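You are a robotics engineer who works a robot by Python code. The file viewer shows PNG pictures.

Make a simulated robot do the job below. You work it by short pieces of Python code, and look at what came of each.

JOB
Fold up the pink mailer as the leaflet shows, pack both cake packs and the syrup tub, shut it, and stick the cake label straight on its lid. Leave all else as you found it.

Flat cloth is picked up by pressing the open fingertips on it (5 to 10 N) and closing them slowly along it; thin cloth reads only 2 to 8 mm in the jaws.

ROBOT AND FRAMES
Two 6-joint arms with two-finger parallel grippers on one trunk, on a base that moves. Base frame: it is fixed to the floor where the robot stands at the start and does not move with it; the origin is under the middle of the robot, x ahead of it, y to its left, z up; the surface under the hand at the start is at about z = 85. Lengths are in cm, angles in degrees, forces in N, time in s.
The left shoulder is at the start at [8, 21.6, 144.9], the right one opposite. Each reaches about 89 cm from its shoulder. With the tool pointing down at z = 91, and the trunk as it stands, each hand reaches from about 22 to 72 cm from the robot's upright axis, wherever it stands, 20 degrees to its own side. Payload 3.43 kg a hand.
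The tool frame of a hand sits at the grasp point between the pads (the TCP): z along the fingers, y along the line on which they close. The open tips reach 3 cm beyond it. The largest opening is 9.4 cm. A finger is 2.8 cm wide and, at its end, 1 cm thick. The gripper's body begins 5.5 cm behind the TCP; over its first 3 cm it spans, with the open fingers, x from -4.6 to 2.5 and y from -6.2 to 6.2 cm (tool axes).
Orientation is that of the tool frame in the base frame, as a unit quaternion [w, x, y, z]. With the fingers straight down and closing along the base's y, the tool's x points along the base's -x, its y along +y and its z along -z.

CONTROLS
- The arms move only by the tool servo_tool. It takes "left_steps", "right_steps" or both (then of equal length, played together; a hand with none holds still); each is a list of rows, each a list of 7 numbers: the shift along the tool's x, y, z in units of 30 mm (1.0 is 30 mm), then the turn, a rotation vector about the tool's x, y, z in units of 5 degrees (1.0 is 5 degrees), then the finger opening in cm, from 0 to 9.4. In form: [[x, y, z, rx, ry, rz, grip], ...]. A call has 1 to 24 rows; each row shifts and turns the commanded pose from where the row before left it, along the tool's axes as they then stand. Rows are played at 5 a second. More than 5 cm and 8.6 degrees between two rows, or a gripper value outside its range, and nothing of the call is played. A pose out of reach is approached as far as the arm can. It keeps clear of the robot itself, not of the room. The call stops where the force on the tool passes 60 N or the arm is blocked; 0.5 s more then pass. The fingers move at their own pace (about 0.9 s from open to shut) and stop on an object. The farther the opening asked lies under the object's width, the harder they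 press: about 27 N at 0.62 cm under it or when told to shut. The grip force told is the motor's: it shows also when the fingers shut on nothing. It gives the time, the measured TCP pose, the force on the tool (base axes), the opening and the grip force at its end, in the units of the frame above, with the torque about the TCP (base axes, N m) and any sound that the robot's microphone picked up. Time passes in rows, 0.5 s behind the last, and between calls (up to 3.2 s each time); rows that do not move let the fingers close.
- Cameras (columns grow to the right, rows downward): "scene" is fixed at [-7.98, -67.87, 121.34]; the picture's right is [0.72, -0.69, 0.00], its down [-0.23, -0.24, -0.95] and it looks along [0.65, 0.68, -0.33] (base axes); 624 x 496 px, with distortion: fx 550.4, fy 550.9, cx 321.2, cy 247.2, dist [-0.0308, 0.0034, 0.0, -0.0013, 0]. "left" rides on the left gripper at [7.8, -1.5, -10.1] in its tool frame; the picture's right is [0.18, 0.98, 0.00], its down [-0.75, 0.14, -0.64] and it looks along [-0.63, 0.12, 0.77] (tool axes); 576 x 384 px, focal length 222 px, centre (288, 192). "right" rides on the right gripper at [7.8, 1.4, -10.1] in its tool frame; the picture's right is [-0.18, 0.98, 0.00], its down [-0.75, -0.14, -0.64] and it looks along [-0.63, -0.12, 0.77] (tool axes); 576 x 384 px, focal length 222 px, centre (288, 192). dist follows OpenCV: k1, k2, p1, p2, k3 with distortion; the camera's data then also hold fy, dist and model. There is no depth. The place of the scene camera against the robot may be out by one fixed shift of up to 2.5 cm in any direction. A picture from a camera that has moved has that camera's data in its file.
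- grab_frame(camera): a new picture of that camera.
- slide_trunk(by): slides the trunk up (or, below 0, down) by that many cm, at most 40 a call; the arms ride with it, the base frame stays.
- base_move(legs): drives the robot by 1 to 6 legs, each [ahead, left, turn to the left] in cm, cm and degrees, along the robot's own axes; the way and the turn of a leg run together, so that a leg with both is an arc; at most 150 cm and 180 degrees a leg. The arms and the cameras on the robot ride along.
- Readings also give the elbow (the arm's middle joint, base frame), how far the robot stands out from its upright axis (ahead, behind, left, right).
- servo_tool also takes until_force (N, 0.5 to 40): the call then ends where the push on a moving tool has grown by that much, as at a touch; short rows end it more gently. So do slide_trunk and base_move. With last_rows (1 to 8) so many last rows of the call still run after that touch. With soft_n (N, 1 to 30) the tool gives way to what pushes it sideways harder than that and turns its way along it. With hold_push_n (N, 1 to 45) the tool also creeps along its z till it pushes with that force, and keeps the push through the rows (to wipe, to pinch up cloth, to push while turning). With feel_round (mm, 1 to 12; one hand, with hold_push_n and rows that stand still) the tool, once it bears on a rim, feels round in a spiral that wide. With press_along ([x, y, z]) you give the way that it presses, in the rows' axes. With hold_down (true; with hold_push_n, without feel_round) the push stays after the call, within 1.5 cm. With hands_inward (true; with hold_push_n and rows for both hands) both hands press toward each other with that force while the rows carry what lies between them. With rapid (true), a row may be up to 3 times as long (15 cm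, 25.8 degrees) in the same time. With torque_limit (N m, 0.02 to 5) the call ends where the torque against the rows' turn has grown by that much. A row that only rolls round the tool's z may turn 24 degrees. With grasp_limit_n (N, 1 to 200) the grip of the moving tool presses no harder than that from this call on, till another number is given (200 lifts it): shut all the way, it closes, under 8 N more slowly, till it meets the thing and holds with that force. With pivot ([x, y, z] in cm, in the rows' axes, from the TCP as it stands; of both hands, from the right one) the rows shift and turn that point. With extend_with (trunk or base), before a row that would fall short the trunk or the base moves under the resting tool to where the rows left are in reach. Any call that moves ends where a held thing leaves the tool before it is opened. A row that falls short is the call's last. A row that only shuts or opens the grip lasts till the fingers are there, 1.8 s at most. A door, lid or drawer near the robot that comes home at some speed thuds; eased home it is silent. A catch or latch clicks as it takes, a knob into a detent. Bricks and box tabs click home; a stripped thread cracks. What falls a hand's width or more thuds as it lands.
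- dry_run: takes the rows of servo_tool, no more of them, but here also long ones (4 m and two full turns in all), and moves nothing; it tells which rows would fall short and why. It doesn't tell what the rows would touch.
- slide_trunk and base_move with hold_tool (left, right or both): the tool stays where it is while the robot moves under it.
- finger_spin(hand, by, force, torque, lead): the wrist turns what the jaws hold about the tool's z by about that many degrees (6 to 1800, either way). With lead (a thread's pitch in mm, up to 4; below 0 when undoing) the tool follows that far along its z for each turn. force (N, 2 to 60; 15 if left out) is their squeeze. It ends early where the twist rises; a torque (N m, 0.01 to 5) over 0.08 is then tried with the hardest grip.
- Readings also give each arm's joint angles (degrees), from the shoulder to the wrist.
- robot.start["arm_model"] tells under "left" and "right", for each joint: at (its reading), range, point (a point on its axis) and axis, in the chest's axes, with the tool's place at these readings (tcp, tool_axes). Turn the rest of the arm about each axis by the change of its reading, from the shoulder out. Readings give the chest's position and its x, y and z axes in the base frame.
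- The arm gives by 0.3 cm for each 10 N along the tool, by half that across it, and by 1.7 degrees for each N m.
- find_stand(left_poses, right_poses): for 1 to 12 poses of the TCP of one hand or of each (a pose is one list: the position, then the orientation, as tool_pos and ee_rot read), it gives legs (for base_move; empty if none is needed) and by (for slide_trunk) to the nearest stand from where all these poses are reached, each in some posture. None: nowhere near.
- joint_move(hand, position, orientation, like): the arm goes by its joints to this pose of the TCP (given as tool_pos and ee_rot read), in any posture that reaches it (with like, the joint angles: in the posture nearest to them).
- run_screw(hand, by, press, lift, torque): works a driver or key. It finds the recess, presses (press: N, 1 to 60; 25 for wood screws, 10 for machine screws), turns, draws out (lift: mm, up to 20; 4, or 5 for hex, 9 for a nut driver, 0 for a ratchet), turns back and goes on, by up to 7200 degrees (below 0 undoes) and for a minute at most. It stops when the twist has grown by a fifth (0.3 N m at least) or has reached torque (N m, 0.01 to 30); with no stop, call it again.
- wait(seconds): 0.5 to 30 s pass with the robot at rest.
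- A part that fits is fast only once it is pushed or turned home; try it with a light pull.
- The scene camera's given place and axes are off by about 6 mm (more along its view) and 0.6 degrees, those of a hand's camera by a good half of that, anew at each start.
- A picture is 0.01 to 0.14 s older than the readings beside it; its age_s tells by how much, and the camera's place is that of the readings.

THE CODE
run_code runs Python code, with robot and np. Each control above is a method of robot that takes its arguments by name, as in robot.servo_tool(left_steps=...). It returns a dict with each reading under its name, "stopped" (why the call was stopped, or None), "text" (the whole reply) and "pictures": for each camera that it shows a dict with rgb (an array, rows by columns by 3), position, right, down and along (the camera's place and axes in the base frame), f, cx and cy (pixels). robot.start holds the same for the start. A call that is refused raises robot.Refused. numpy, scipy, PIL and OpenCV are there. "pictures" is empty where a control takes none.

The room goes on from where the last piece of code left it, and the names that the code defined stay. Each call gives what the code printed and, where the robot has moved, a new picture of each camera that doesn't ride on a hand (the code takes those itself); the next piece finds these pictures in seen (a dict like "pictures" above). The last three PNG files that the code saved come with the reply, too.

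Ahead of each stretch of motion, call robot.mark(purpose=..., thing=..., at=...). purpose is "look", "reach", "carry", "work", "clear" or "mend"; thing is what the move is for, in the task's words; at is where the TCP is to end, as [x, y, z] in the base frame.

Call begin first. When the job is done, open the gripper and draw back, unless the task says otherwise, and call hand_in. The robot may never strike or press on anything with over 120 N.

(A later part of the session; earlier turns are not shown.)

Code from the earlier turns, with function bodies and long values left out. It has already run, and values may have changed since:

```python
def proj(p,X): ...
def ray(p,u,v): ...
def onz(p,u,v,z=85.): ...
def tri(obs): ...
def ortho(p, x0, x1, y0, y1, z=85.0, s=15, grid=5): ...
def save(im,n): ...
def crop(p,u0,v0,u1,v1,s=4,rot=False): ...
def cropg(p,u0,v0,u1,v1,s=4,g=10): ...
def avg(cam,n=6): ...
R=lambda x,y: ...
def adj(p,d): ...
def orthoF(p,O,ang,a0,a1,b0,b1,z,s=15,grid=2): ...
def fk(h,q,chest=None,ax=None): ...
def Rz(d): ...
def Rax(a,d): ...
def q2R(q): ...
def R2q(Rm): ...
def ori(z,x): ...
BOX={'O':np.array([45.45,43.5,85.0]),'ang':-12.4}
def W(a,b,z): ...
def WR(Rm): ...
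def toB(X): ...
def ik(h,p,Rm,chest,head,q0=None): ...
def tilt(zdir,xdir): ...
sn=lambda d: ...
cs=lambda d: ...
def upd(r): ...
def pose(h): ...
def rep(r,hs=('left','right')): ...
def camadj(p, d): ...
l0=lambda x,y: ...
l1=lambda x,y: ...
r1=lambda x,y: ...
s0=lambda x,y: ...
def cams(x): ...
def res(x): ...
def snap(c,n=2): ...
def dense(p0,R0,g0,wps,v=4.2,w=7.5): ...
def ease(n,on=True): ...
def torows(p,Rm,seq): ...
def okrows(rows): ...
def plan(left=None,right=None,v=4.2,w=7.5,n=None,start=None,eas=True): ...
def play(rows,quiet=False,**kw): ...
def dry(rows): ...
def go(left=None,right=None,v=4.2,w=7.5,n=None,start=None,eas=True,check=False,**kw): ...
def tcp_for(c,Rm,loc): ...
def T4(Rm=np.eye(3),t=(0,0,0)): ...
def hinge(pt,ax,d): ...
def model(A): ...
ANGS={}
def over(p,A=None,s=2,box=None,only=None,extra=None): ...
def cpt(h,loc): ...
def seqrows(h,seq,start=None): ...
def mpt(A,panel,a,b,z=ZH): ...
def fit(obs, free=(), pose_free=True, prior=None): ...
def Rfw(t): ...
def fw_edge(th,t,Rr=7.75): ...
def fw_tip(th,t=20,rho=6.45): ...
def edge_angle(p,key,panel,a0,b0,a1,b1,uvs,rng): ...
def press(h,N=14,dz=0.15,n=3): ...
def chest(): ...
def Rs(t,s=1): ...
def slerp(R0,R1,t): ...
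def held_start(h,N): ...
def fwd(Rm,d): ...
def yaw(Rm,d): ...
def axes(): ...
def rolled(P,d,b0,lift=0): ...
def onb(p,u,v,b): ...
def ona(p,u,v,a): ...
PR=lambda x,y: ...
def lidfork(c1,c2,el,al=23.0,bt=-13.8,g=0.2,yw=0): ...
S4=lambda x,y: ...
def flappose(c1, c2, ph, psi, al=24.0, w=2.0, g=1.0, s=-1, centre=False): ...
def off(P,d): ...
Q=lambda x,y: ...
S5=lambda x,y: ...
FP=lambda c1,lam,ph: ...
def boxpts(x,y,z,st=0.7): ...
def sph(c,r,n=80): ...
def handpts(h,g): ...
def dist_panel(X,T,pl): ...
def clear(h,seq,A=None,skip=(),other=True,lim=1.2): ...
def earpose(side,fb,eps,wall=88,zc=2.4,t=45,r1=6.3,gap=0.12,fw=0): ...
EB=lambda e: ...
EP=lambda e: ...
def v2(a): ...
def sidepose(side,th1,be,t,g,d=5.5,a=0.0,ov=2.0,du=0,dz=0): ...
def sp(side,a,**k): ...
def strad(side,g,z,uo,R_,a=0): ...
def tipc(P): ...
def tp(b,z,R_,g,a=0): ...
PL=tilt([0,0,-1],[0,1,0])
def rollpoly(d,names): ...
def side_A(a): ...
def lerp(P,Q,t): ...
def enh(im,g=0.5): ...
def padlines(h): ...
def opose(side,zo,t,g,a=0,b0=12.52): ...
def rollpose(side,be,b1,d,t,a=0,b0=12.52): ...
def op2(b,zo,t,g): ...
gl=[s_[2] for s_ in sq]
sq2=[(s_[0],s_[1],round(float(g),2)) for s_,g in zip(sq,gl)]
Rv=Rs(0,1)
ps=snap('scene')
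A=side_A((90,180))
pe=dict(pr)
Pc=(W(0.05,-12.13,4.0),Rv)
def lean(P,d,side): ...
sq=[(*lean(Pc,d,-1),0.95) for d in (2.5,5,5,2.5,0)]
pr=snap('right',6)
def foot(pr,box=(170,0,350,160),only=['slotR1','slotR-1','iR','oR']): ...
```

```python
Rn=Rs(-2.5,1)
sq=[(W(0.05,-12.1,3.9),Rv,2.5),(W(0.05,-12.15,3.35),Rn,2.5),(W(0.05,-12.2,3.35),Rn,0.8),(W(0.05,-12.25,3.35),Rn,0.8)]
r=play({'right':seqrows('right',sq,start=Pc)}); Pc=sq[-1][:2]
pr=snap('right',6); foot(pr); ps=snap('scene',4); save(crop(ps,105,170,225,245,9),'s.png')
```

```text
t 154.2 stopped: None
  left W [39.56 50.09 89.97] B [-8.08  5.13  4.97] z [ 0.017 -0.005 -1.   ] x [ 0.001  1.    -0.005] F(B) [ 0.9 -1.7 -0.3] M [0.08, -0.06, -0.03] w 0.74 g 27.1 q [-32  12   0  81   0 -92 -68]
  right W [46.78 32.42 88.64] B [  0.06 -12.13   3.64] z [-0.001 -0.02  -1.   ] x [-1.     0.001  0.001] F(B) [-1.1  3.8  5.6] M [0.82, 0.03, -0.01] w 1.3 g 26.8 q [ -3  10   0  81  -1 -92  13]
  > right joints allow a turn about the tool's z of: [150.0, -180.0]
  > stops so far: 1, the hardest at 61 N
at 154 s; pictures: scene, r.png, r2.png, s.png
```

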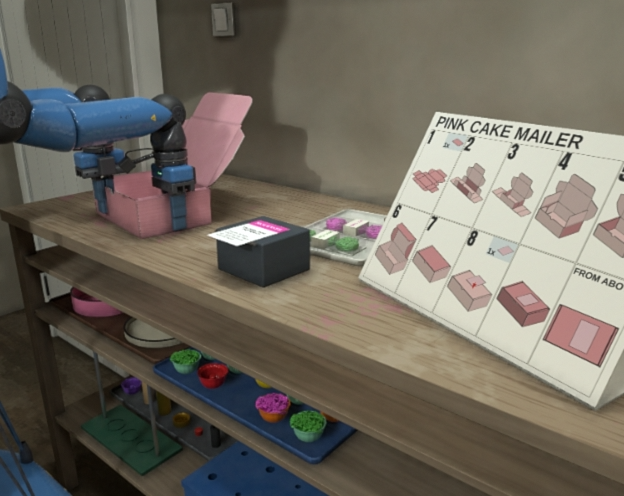

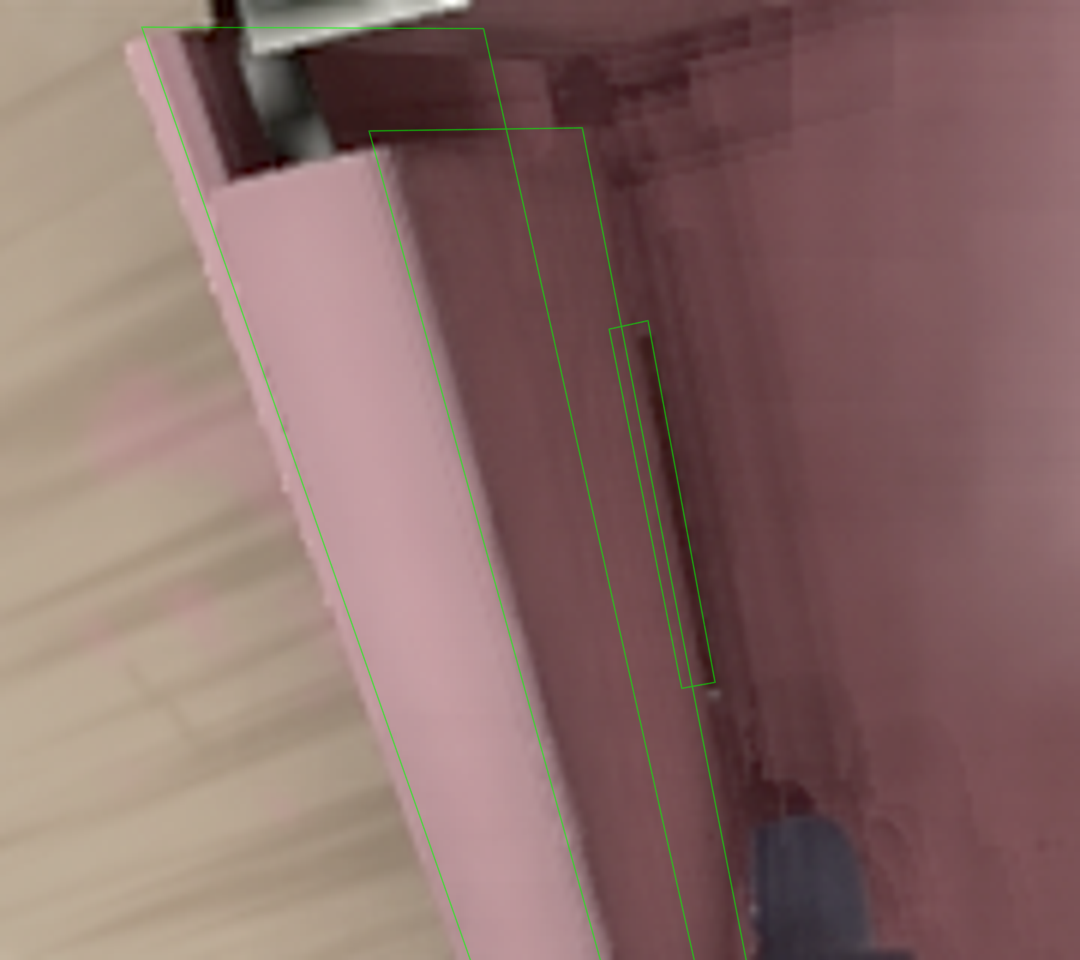

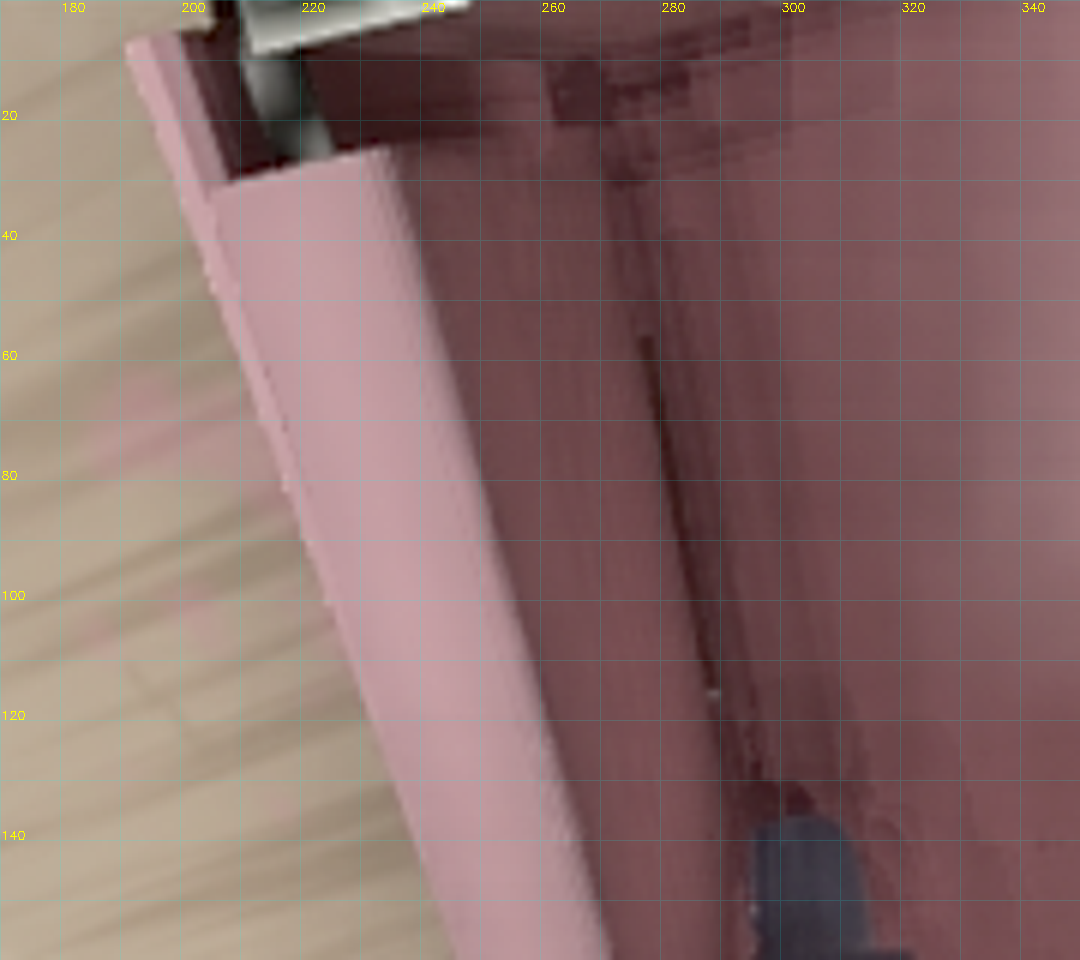

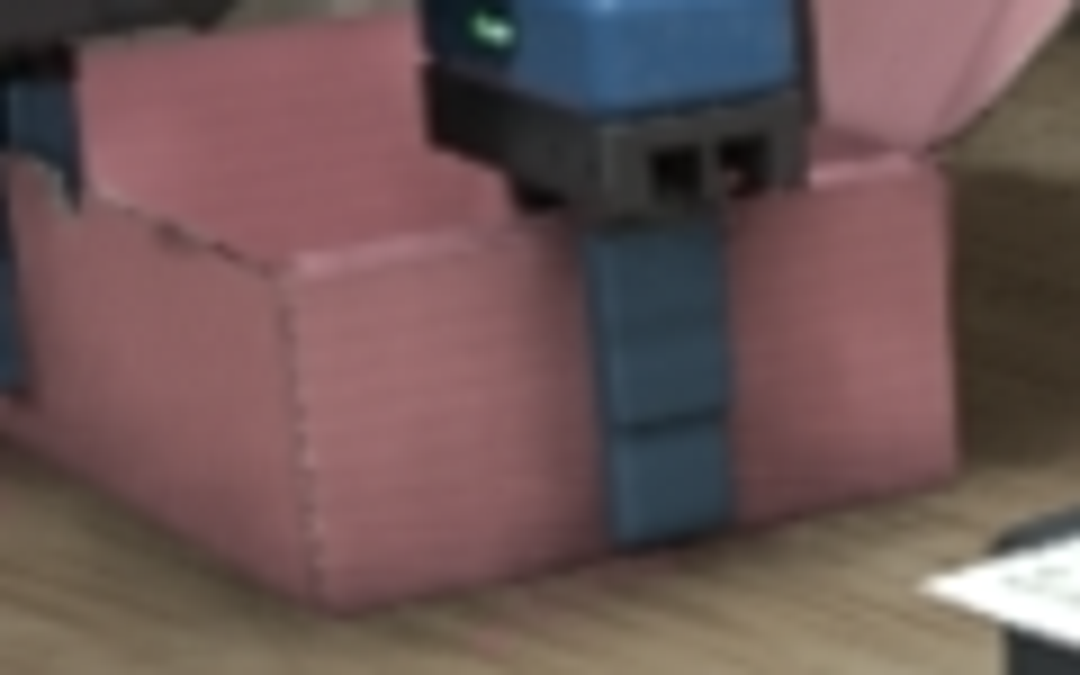

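```python
rows=[[0,0,0,0,0,0,0.8] for _ in range(7)]
rr=seqrows('right',[(W(0.05,-12.15,3.35),Rv,0.8)],start=Pc)[0]; rows[0]=list(rr); print(rr)
r=play({'right':rows},hold_push_n=36,grasp_limit_n=14); print(r['text'][-600:])
pr=snap('right',6); foot(pr); ps=snap('scene',4); save(crop(ps,105,170,225,245,9),'s.png')
```

```text
[-8.445263587527026e-16, 0.03330160738606184, -0.0014539795788445298, -0.5, -7.936308737320607e-19, -1.5369542863863103e-18, 0.8]
t 156.4 stopped: None
  left W [39.56 49.99 90.06] B [-8.07  5.03  5.06] z [ 0.021 -0.004 -1.   ] x [-0.002  1.    -0.004] F(B) [ 4.7 -2.8 -3.3] M [0.16, -0.17, 0.03] w 0.71 g 27.2 q [-32  12   0  81   0 -92 -68]
  right W [46.94 32.53 88.19] B [  0.22 -12.01   3.19] z [ 0.008  0.006 -1.   ] x [-1.    -0.003 -0.008] F(B) [-6.5 -0.4 34.9] M [0.24, 0.21, -0.01] w 1.35 g 13.4 q [ -2  11   0  80   0 -90  12]
  > right joints allow a turn about the tool's z of: [160.0, -180.0]
  > heard: click, click
  > stops so far: 1, the hardest at 61 N
.5, -0.1, 34.9]
right_mean force: [-5.2, 0.66, 31.75]
right_moment: [0.24, 0.21, -0.01]
right_width: 1.35
right_gripper_force: 13.4
right_joint angles: [-2.3, 10.7, 0.0, 79.6, 0.2, -89.9, 12.2]
right_elbow: [15.32, 27.03, 111.84]
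right joints allow a turn about the tool's z of: [160.0, -180.0]
trunk travel left (down, up): [-80.2, 3.8]
robot x, y, heading: [-5.07, 46.27, 6.9]
stands out: [54.8, 34.9, 35.2, 33.7]
chest position: [-5.53, 45.9, 147.03]
chest axes: [[0.9925, 0.1219, 0.0029], [-0.1219, 0.9925, -0.0007], [-0.003, 0.0003, 1.0]]
heard: click, click
stops so far: 1, the hardest at 61 N
at 156 s; pictures: scene, r.png, r2.png, s.png
```

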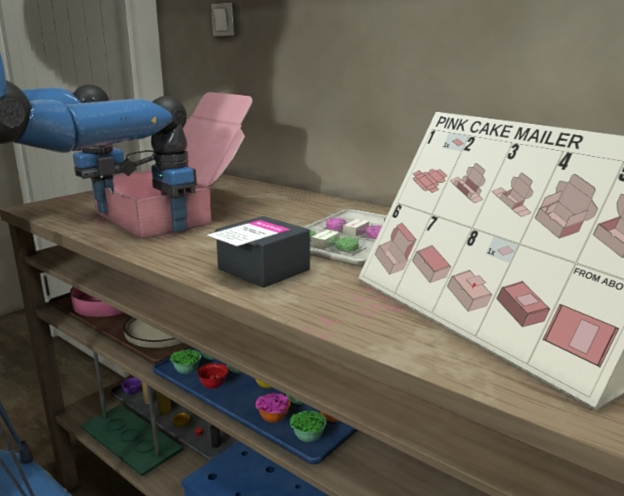

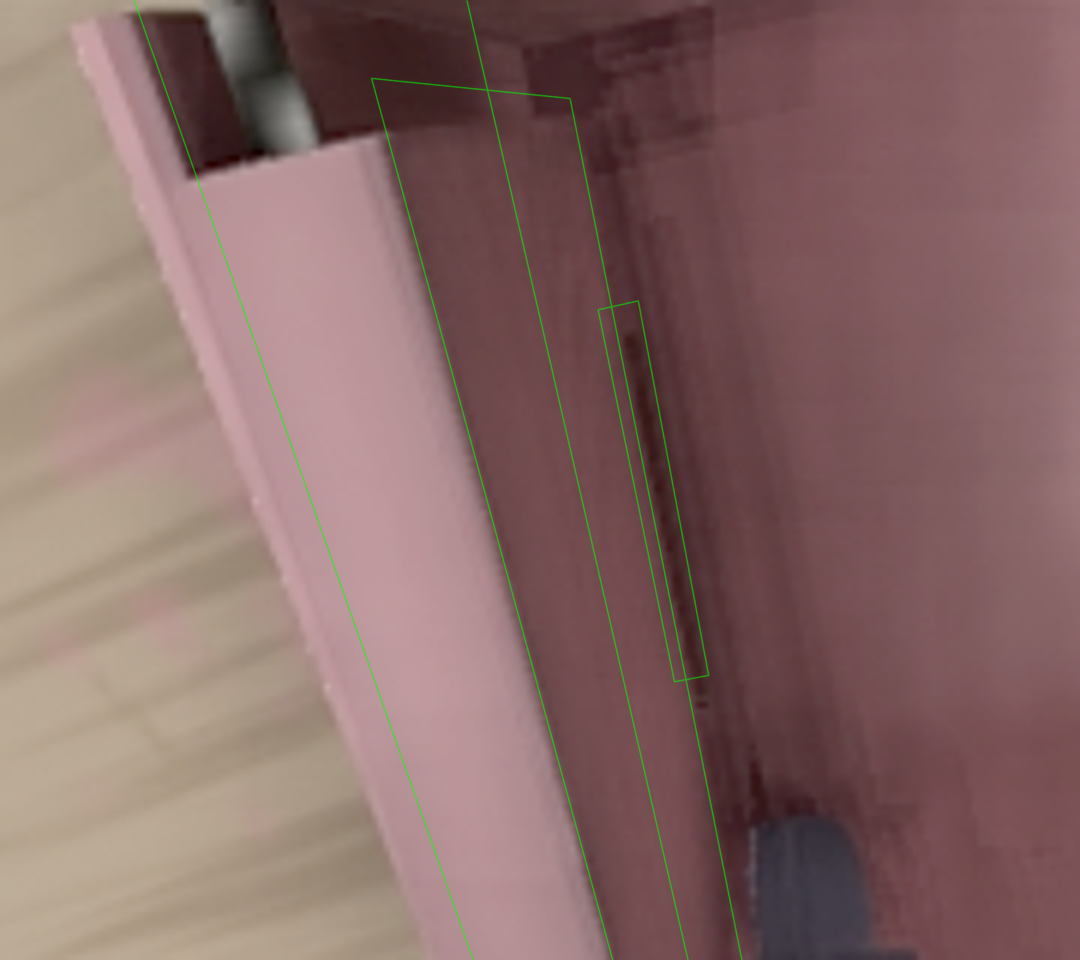

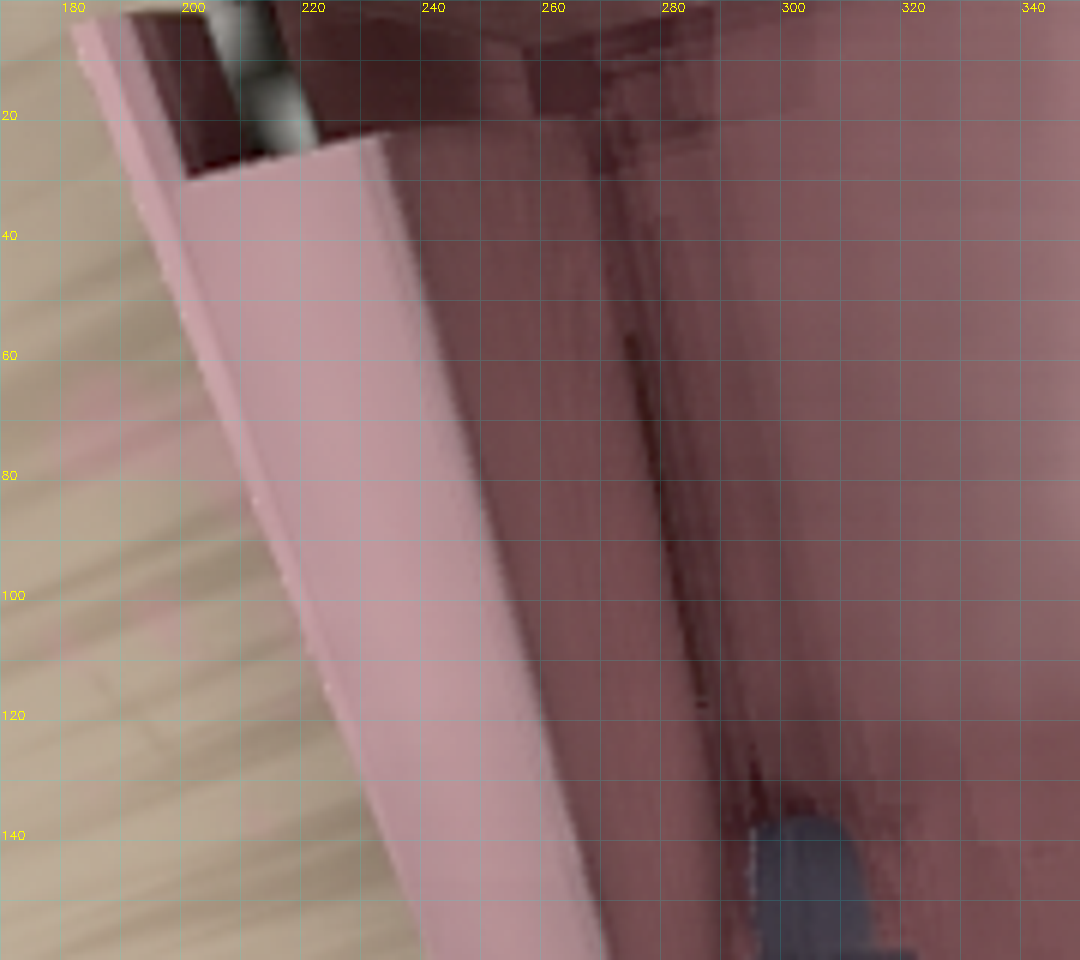

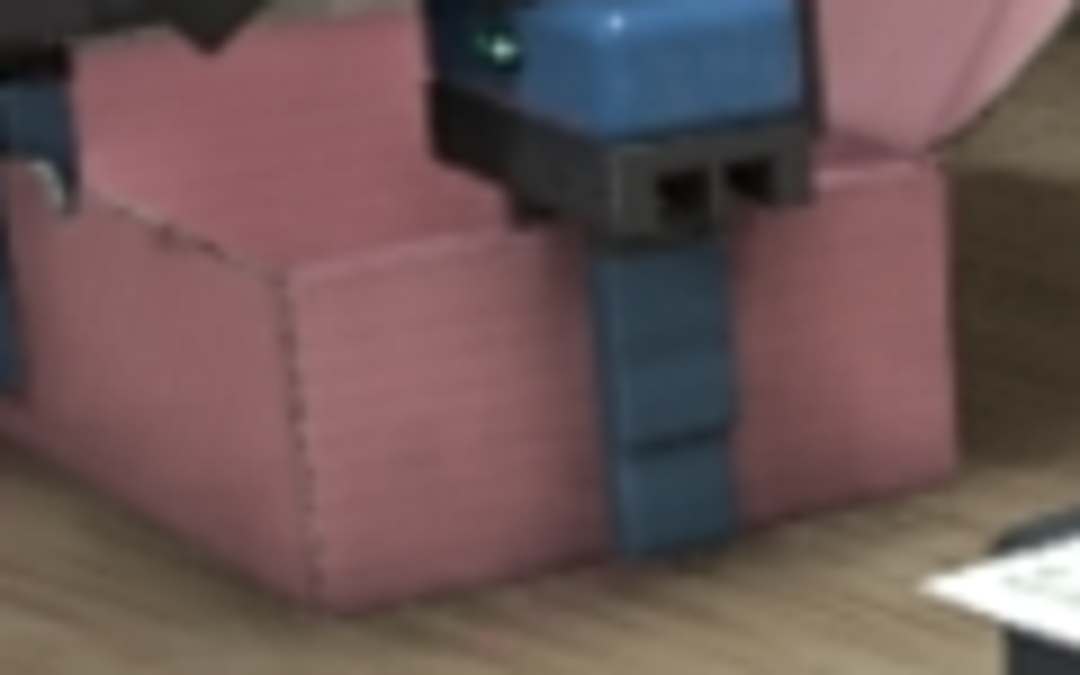

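```python
ANGS['oR']=90; ANGS['iR']=180; ANGS['b']=88.5
pl=snap('left',4)
save(over(pl,ANGS,s=3,box=(250,0,576,250),only=['oL','f','base']),'a.png'); save(cropg(pl,300,10,480,150,6),'b.png')
```

```text
at 156 s; pictures: a.png, b.png
```

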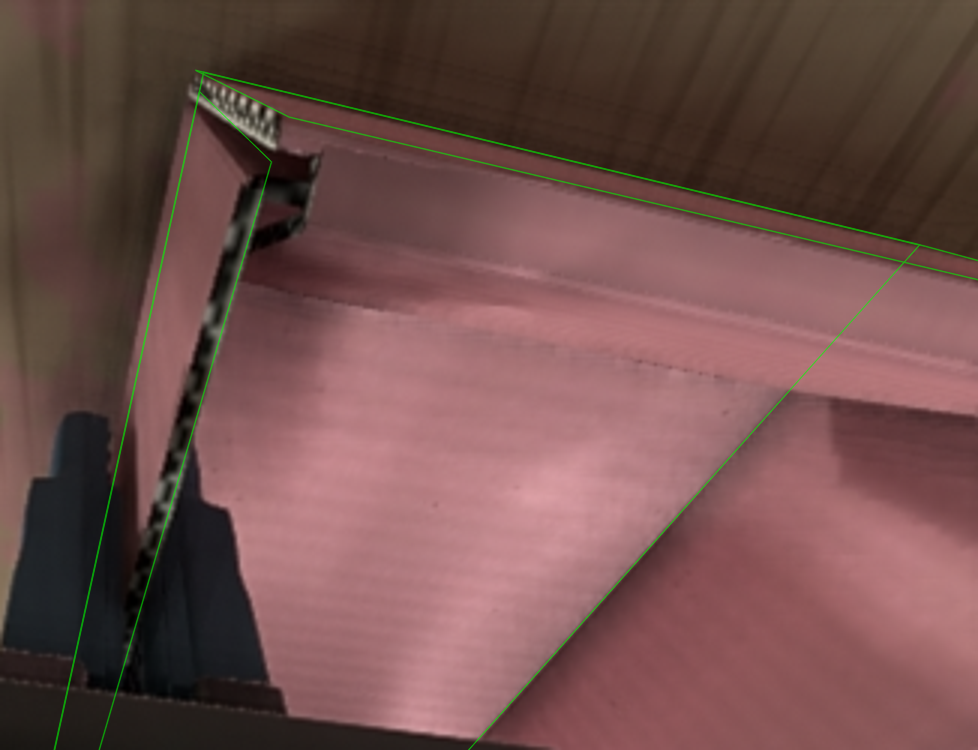

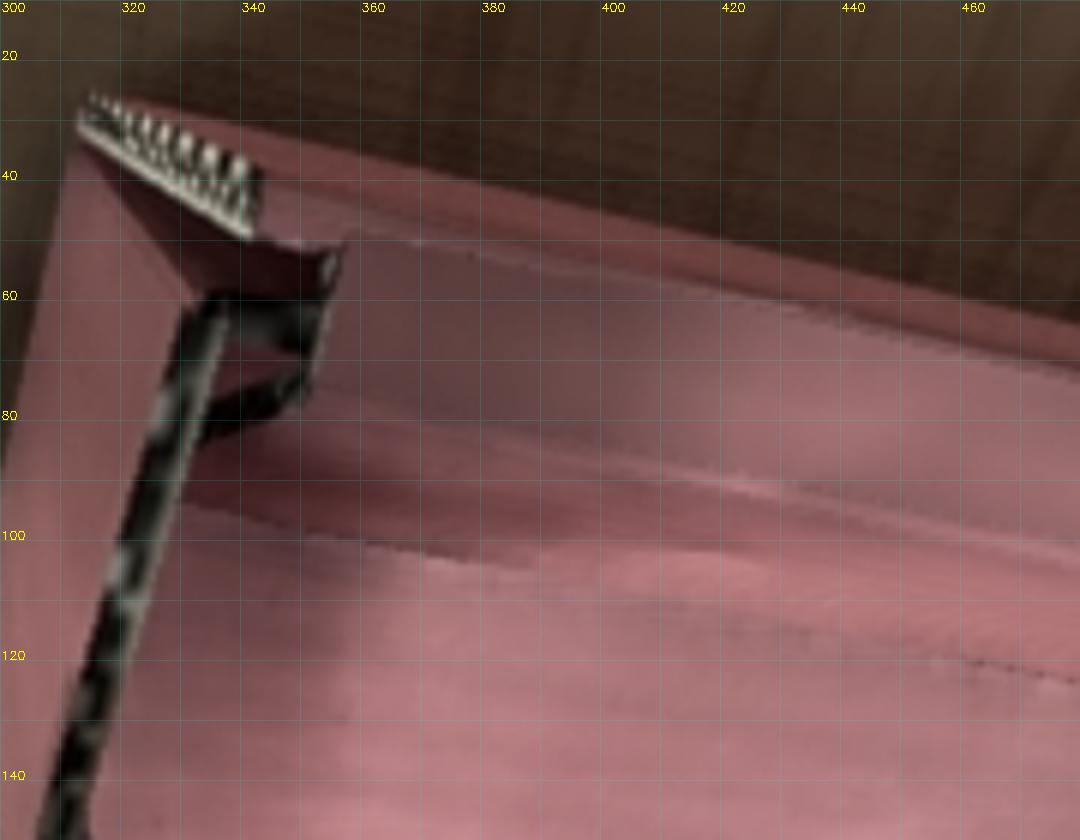

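```python
Rv=Rs(0,1); pL,RL=pose('left'); stR=held_start('right',35); pR,RR=pose('right')
Lw=[(pL+[0,0,1.5],PL,3.0),(W(-7.9,5.2,12.2),PL,3.4),(W(-4,8.5,13.6),slerp(PL,Rv,0.55),4.6),(W(0,10.95,12.2),Rv,4.6),(W(0,10.95,8),Rv,4.6),(W(0,10.95,4.4),Rv,4.6)]
rows,seq=plan(left=Lw)
sL=[(pL,RL,2.6)]+seq['left']
clear('left',sL[1:],other=True)
sR=[(stR['right'][0]+[0,0,0.45*k],RR,0.8) for k in (1,2)]; sR+= [sR[-1]]*(len(sL)-2)
rows={'left':seqrows('left',sL),'right':seqrows('right',sR,start=stR['right'])}
dry(rows)
robot.mark(purpose='mend',thing='pink mailer left inner wall tabs',at=list(W(0,10.95,4.4).round(1)))
r=play(rows)
pl=snap('left',4); A=dict(ANGS); A['iL']=164
pe=dict(pl); pe['rgb']=enh(pl['rgb'],0.7); save(over(pe,A),'l.png')
```

```text
CLEAR left {('fing', 'f'): (0.96, 0), ('fing', 'feL'): (0.93, 16), ('fing', 'oL'): (0.83, 15)}
DRY 19 every row is in reach
t 161.9 stopped: None
  left W [47.98 55.53 89.35] B [ 0.04 11.01  4.35] z [-0.012 -0.004 -1.   ] x [-1.     0.003  0.012] F(B) [-0.6  0.6  1.1] M [0.01, -0.03, 0.02] w 4.6 g 0.2 q [-22  25   0  62   0 -87  12]
  right W [46.95 32.53 88.19] B [  0.23 -12.01   3.19] z [ 0.008  0.006 -1.   ] x [-1.    -0.003 -0.008] F(B) [-2.2  1.4 17.7] M [0.2, -0.44, -0.05] w 1.35 g 13.4 q [ -2  10   0  80   0 -90  12]
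  > left joints allow a turn about the tool's z of: [180.0, -160.0]
  > right joints allow a turn about the tool's z of: [160.0, -180.0]
  > stops so far: 1, the hardest at 61 N
at 162 s; pictures: scene, l.png
```

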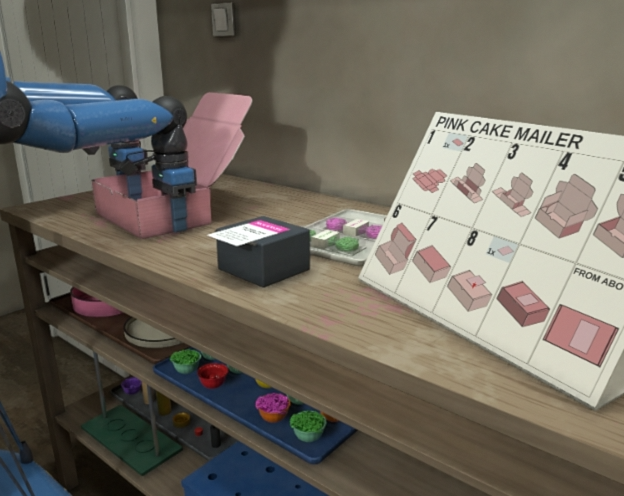

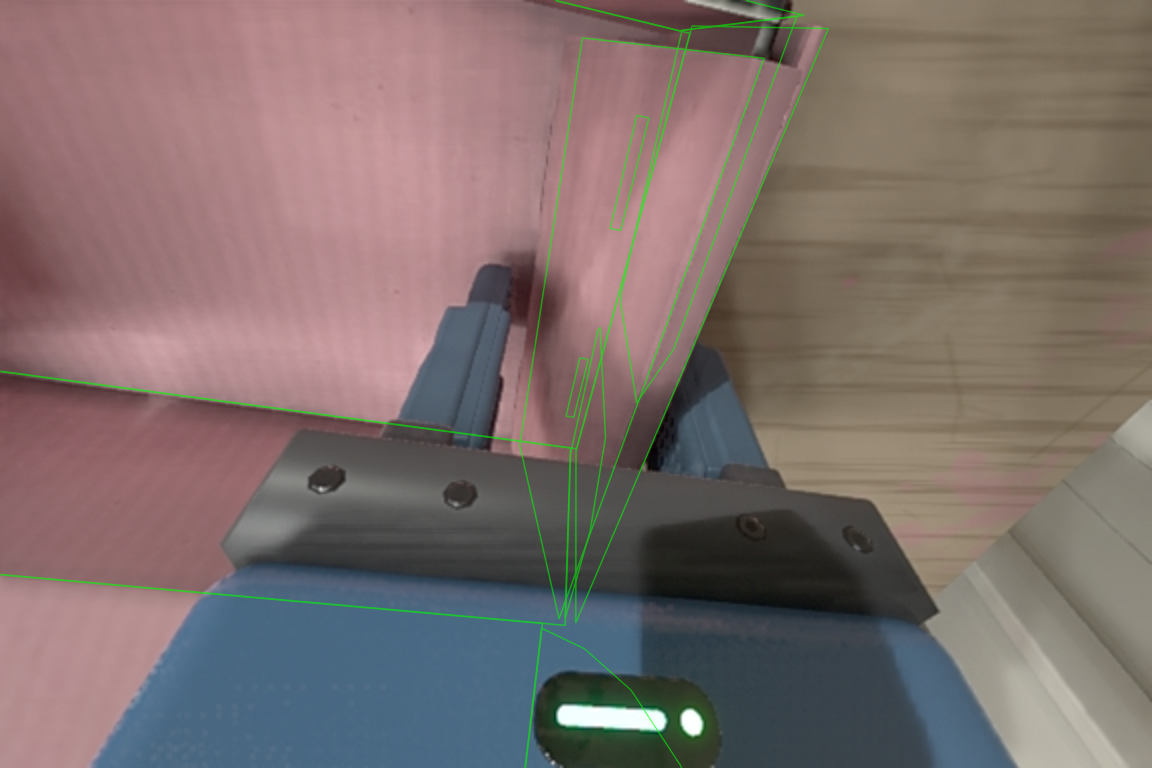

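```python
sq=[(W(0,b,z),Rv,g) for b,z,g in [(11.05,4.3,3.7),(11.3,4.2,2.9),(11.6,4.1,2.2),(11.85,4.0,1.5),(11.97,4.0,0.8)]]
r=play({'left':seqrows('left',sq)},grasp_limit_n=14); Pc=sq[-1][:2]
pl=snap('left',6); A=dict(ANGS); A['iL']=180
foot(pl,(230,0,410,160),['slotL1','slotL-1','iL','oL'])
```

```text
t 163.5 stopped: None
  left W [47.93 56.24 88.87] B [-0.05 11.72  3.87] z [ 0.006 -0.002 -1.   ] x [-1.    -0.003 -0.006] F(B) [-0.1 -4.9  0.8] M [-0.11, -0.02, -0.02] w 1.76 g 2.4 q [-21  24   0  62   0 -86  11]
  right W [46.95 32.52 88.19] B [  0.23 -12.02   3.19] z [ 0.008  0.006 -1.   ] x [-1.    -0.003 -0.008] F(B) [-0.7  4.3 16.7] M [0.15, -0.27, -0.06] w 1.35 g 13.9 q [ -2  11   0  80   0 -90  12]
  > left joints allow a turn about the tool's z of: [180.0, -160.0]
  > stops so far: 1, the hardest at 61 N
at 164 s; pictures: scene, r.png, r2.png
```

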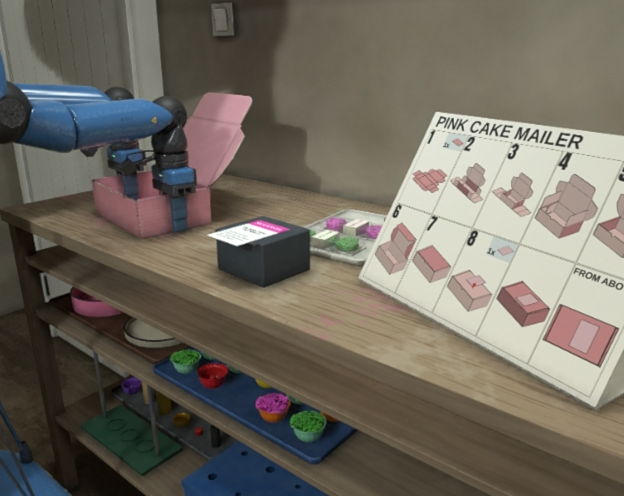

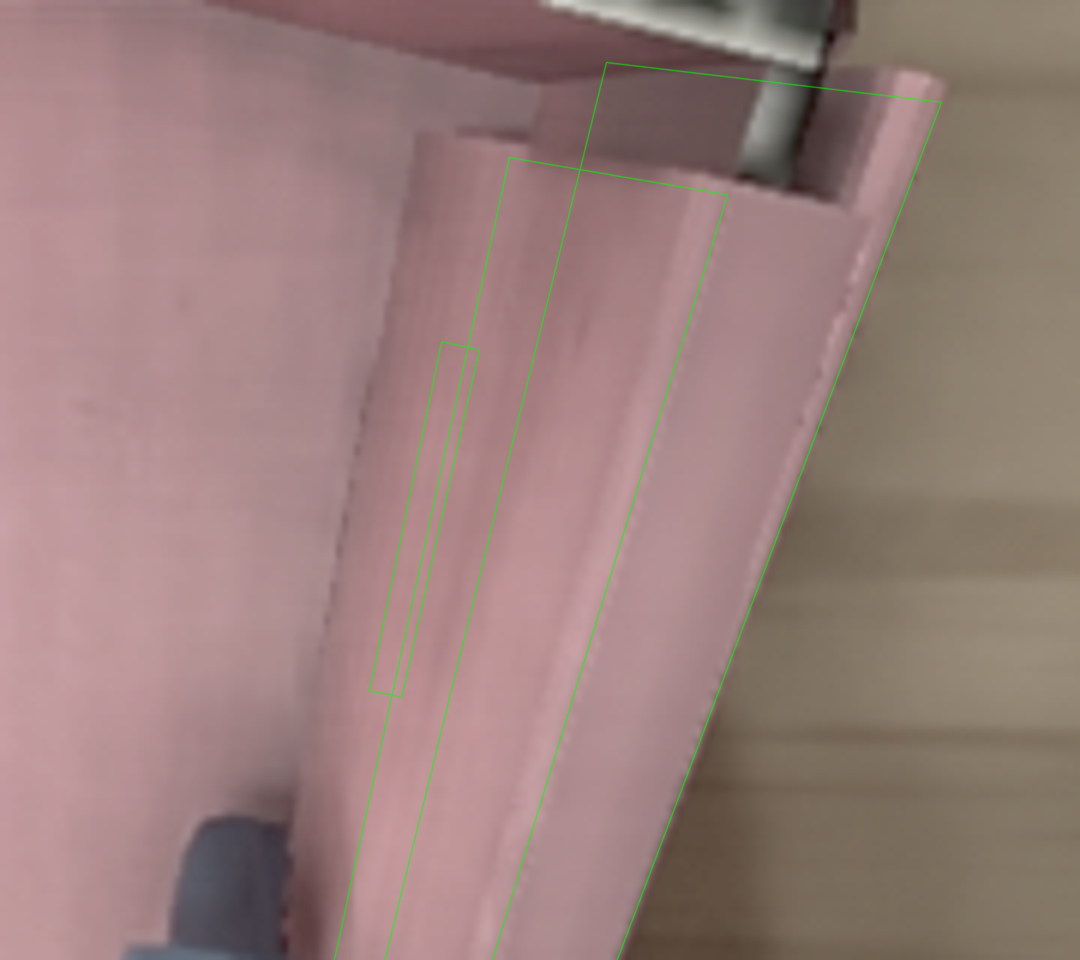

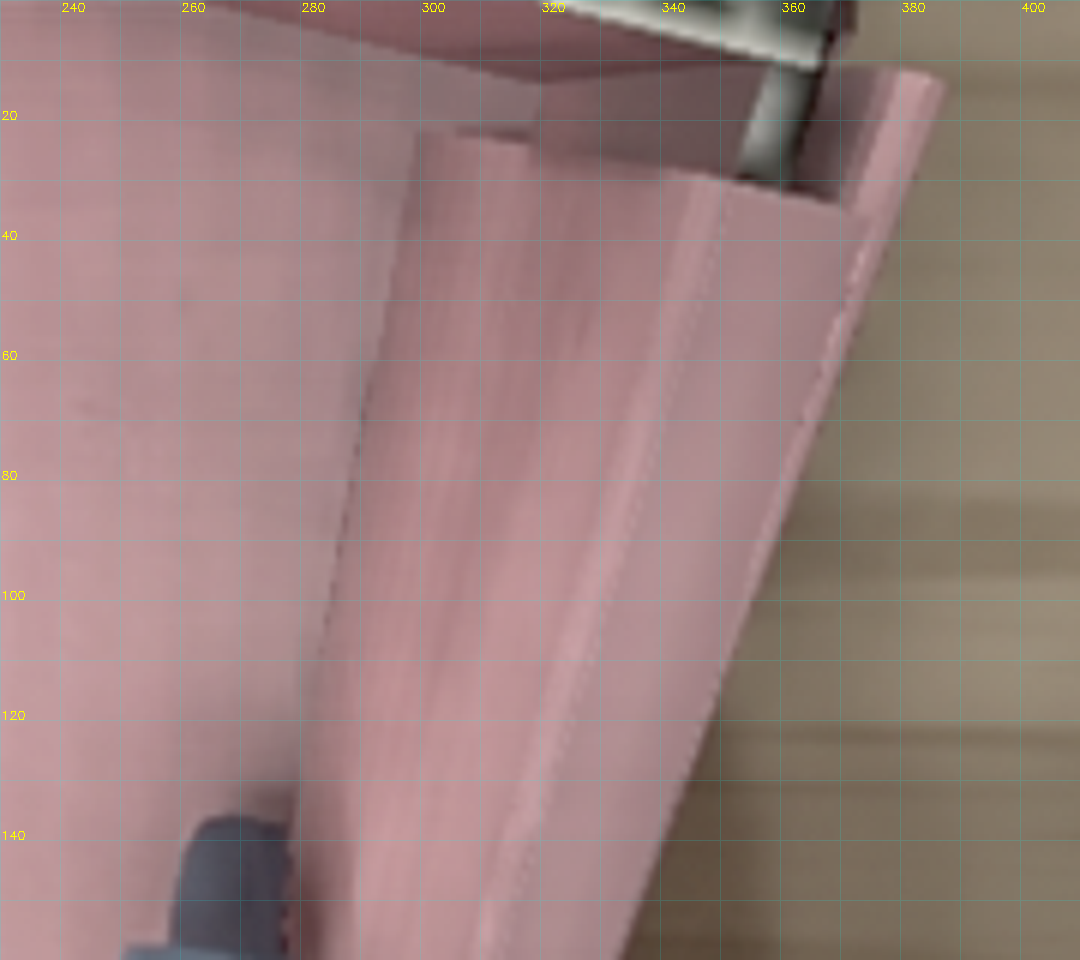

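```python
r=play({'left':[[0,0,0,0,0,0,0.8]]*3},grasp_limit_n=14)
pl=snap('left',6); foot(pl,(230,0,410,160),['slotL1','slotL-1','iL','oL'])
```

```text
t 164.4 stopped: None
  left W [47.96 56.46 88.93] B [-0.03 11.94  3.93] z [ 0.  0. -1.] x [-1.    -0.003  0.   ] F(B) [-4.  -2.6  2.9] M [0.03, -0.33, 0.0] w 1.35 g 12.5 q [-21  24   0  62   0 -86  11]
  right W [46.96 32.52 88.19] B [  0.24 -12.02   3.19] z [ 0.008  0.006 -1.   ] x [-1.    -0.003 -0.008] F(B) [ 1.1  1.9 14.1] M [0.23, 0.71, 0.05] w 1.35 g 13.6 q [ -2  10   0  80   0 -90  12]
  > left joints allow a turn about the tool's z of: [180.0, -160.0]
  > stops so far: 1, the hardest at 61 N
at 164 s; pictures: scene, r.png, r2.png
```

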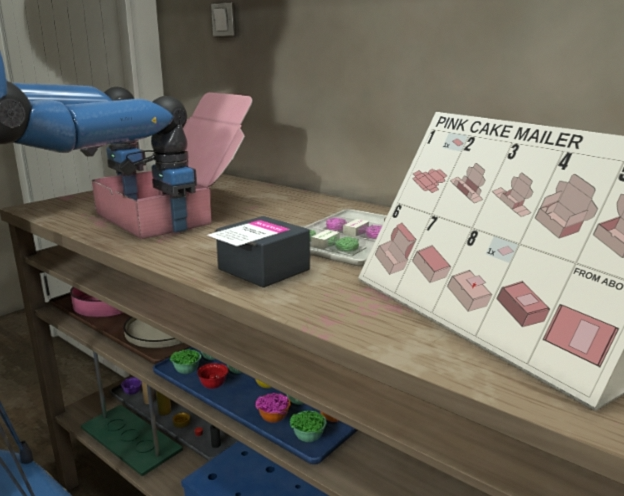

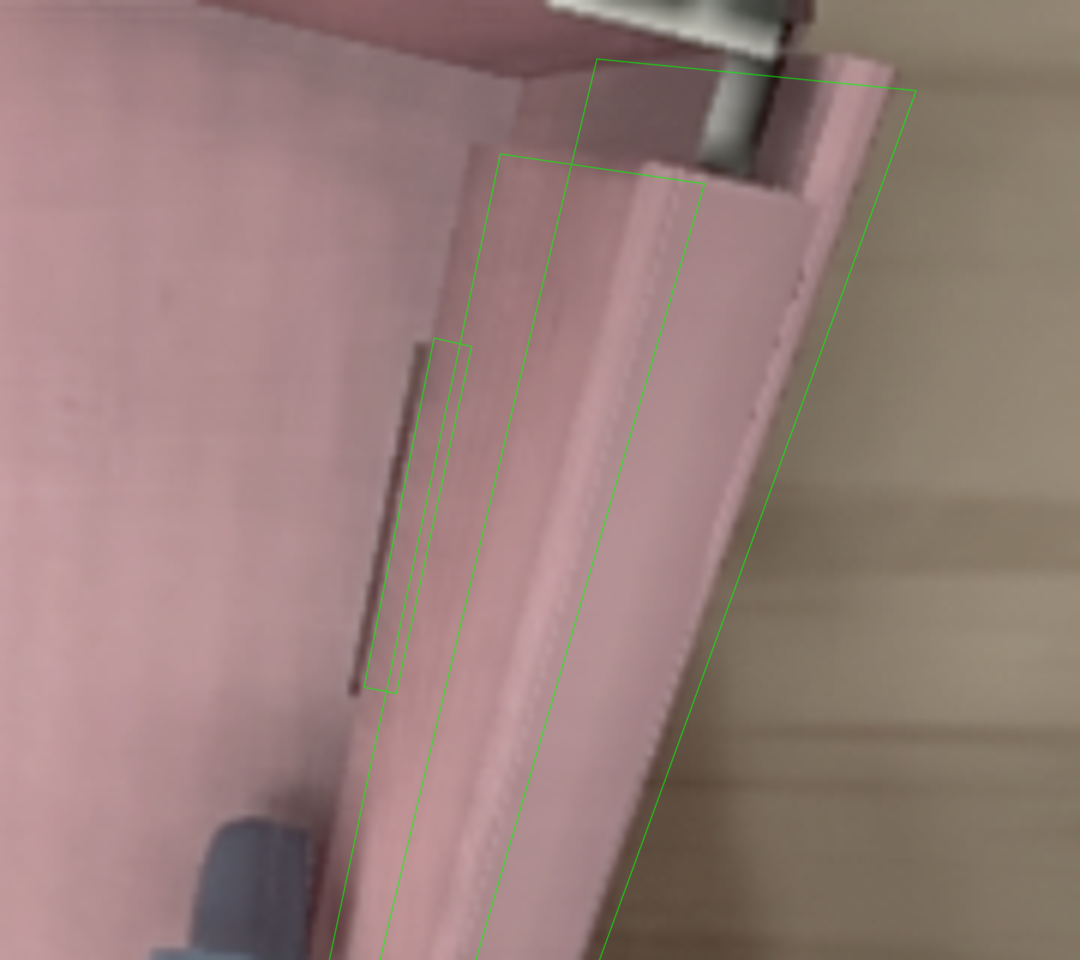

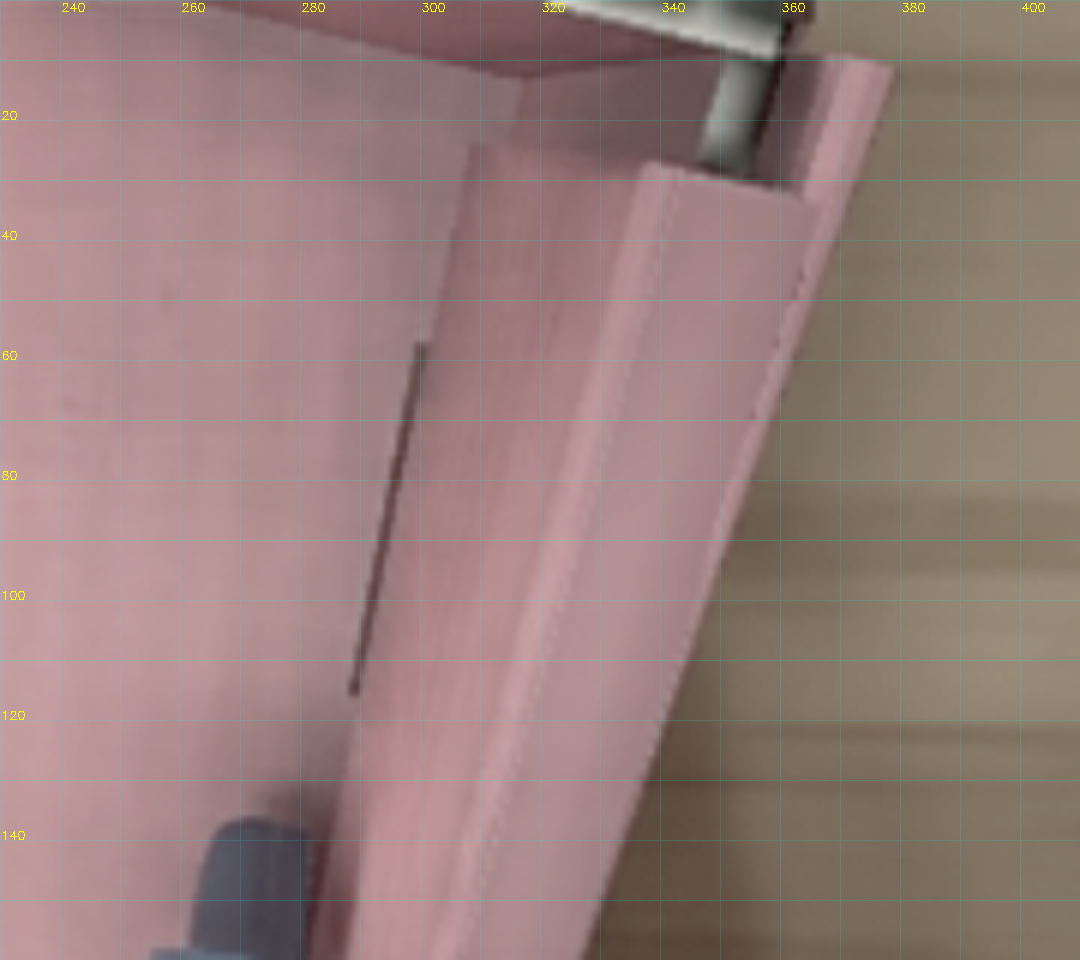

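```python
r=play({'left':[[0,0,0.1,0,0,0,0.8]]+[[0,0,0,0,0,0,0.8]]*6},hold_push_n=36,grasp_limit_n=14)
pl=snap('left',6); foot(pl,(230,0,410,160),['slotL1','slotL-1','iL','oL'])
```

```text
t 166.2 stopped: None
  left W [48.07 56.42 88.25] B [ 0.08 11.9   3.25] z [ 0.01  -0.004 -1.   ] x [-1.    -0.001 -0.01 ] F(B) [-8.3  3.  38.1] M [-0.13, 0.15, -0.1] w 1.36 g 13.0 q [-21  25   0  59   0 -83  11]
  right W [46.91 32.52 88.2 ] B [  0.19 -12.02   3.2 ] z [ 0.008  0.004 -1.   ] x [-1.    -0.003 -0.008] F(B) [ 8.3  0.9 10. ] M [0.23, 0.3, -0.09] w 1.35 g 13.3 q [ -2  11   0  79   0 -90  12]
  > left joints allow a turn about the tool's z of: [180.0, -160.0]
  > heard: click, click
  > stops so far: 1, the hardest at 61 N
at 166 s; pictures: scene, r.png, r2.png
```

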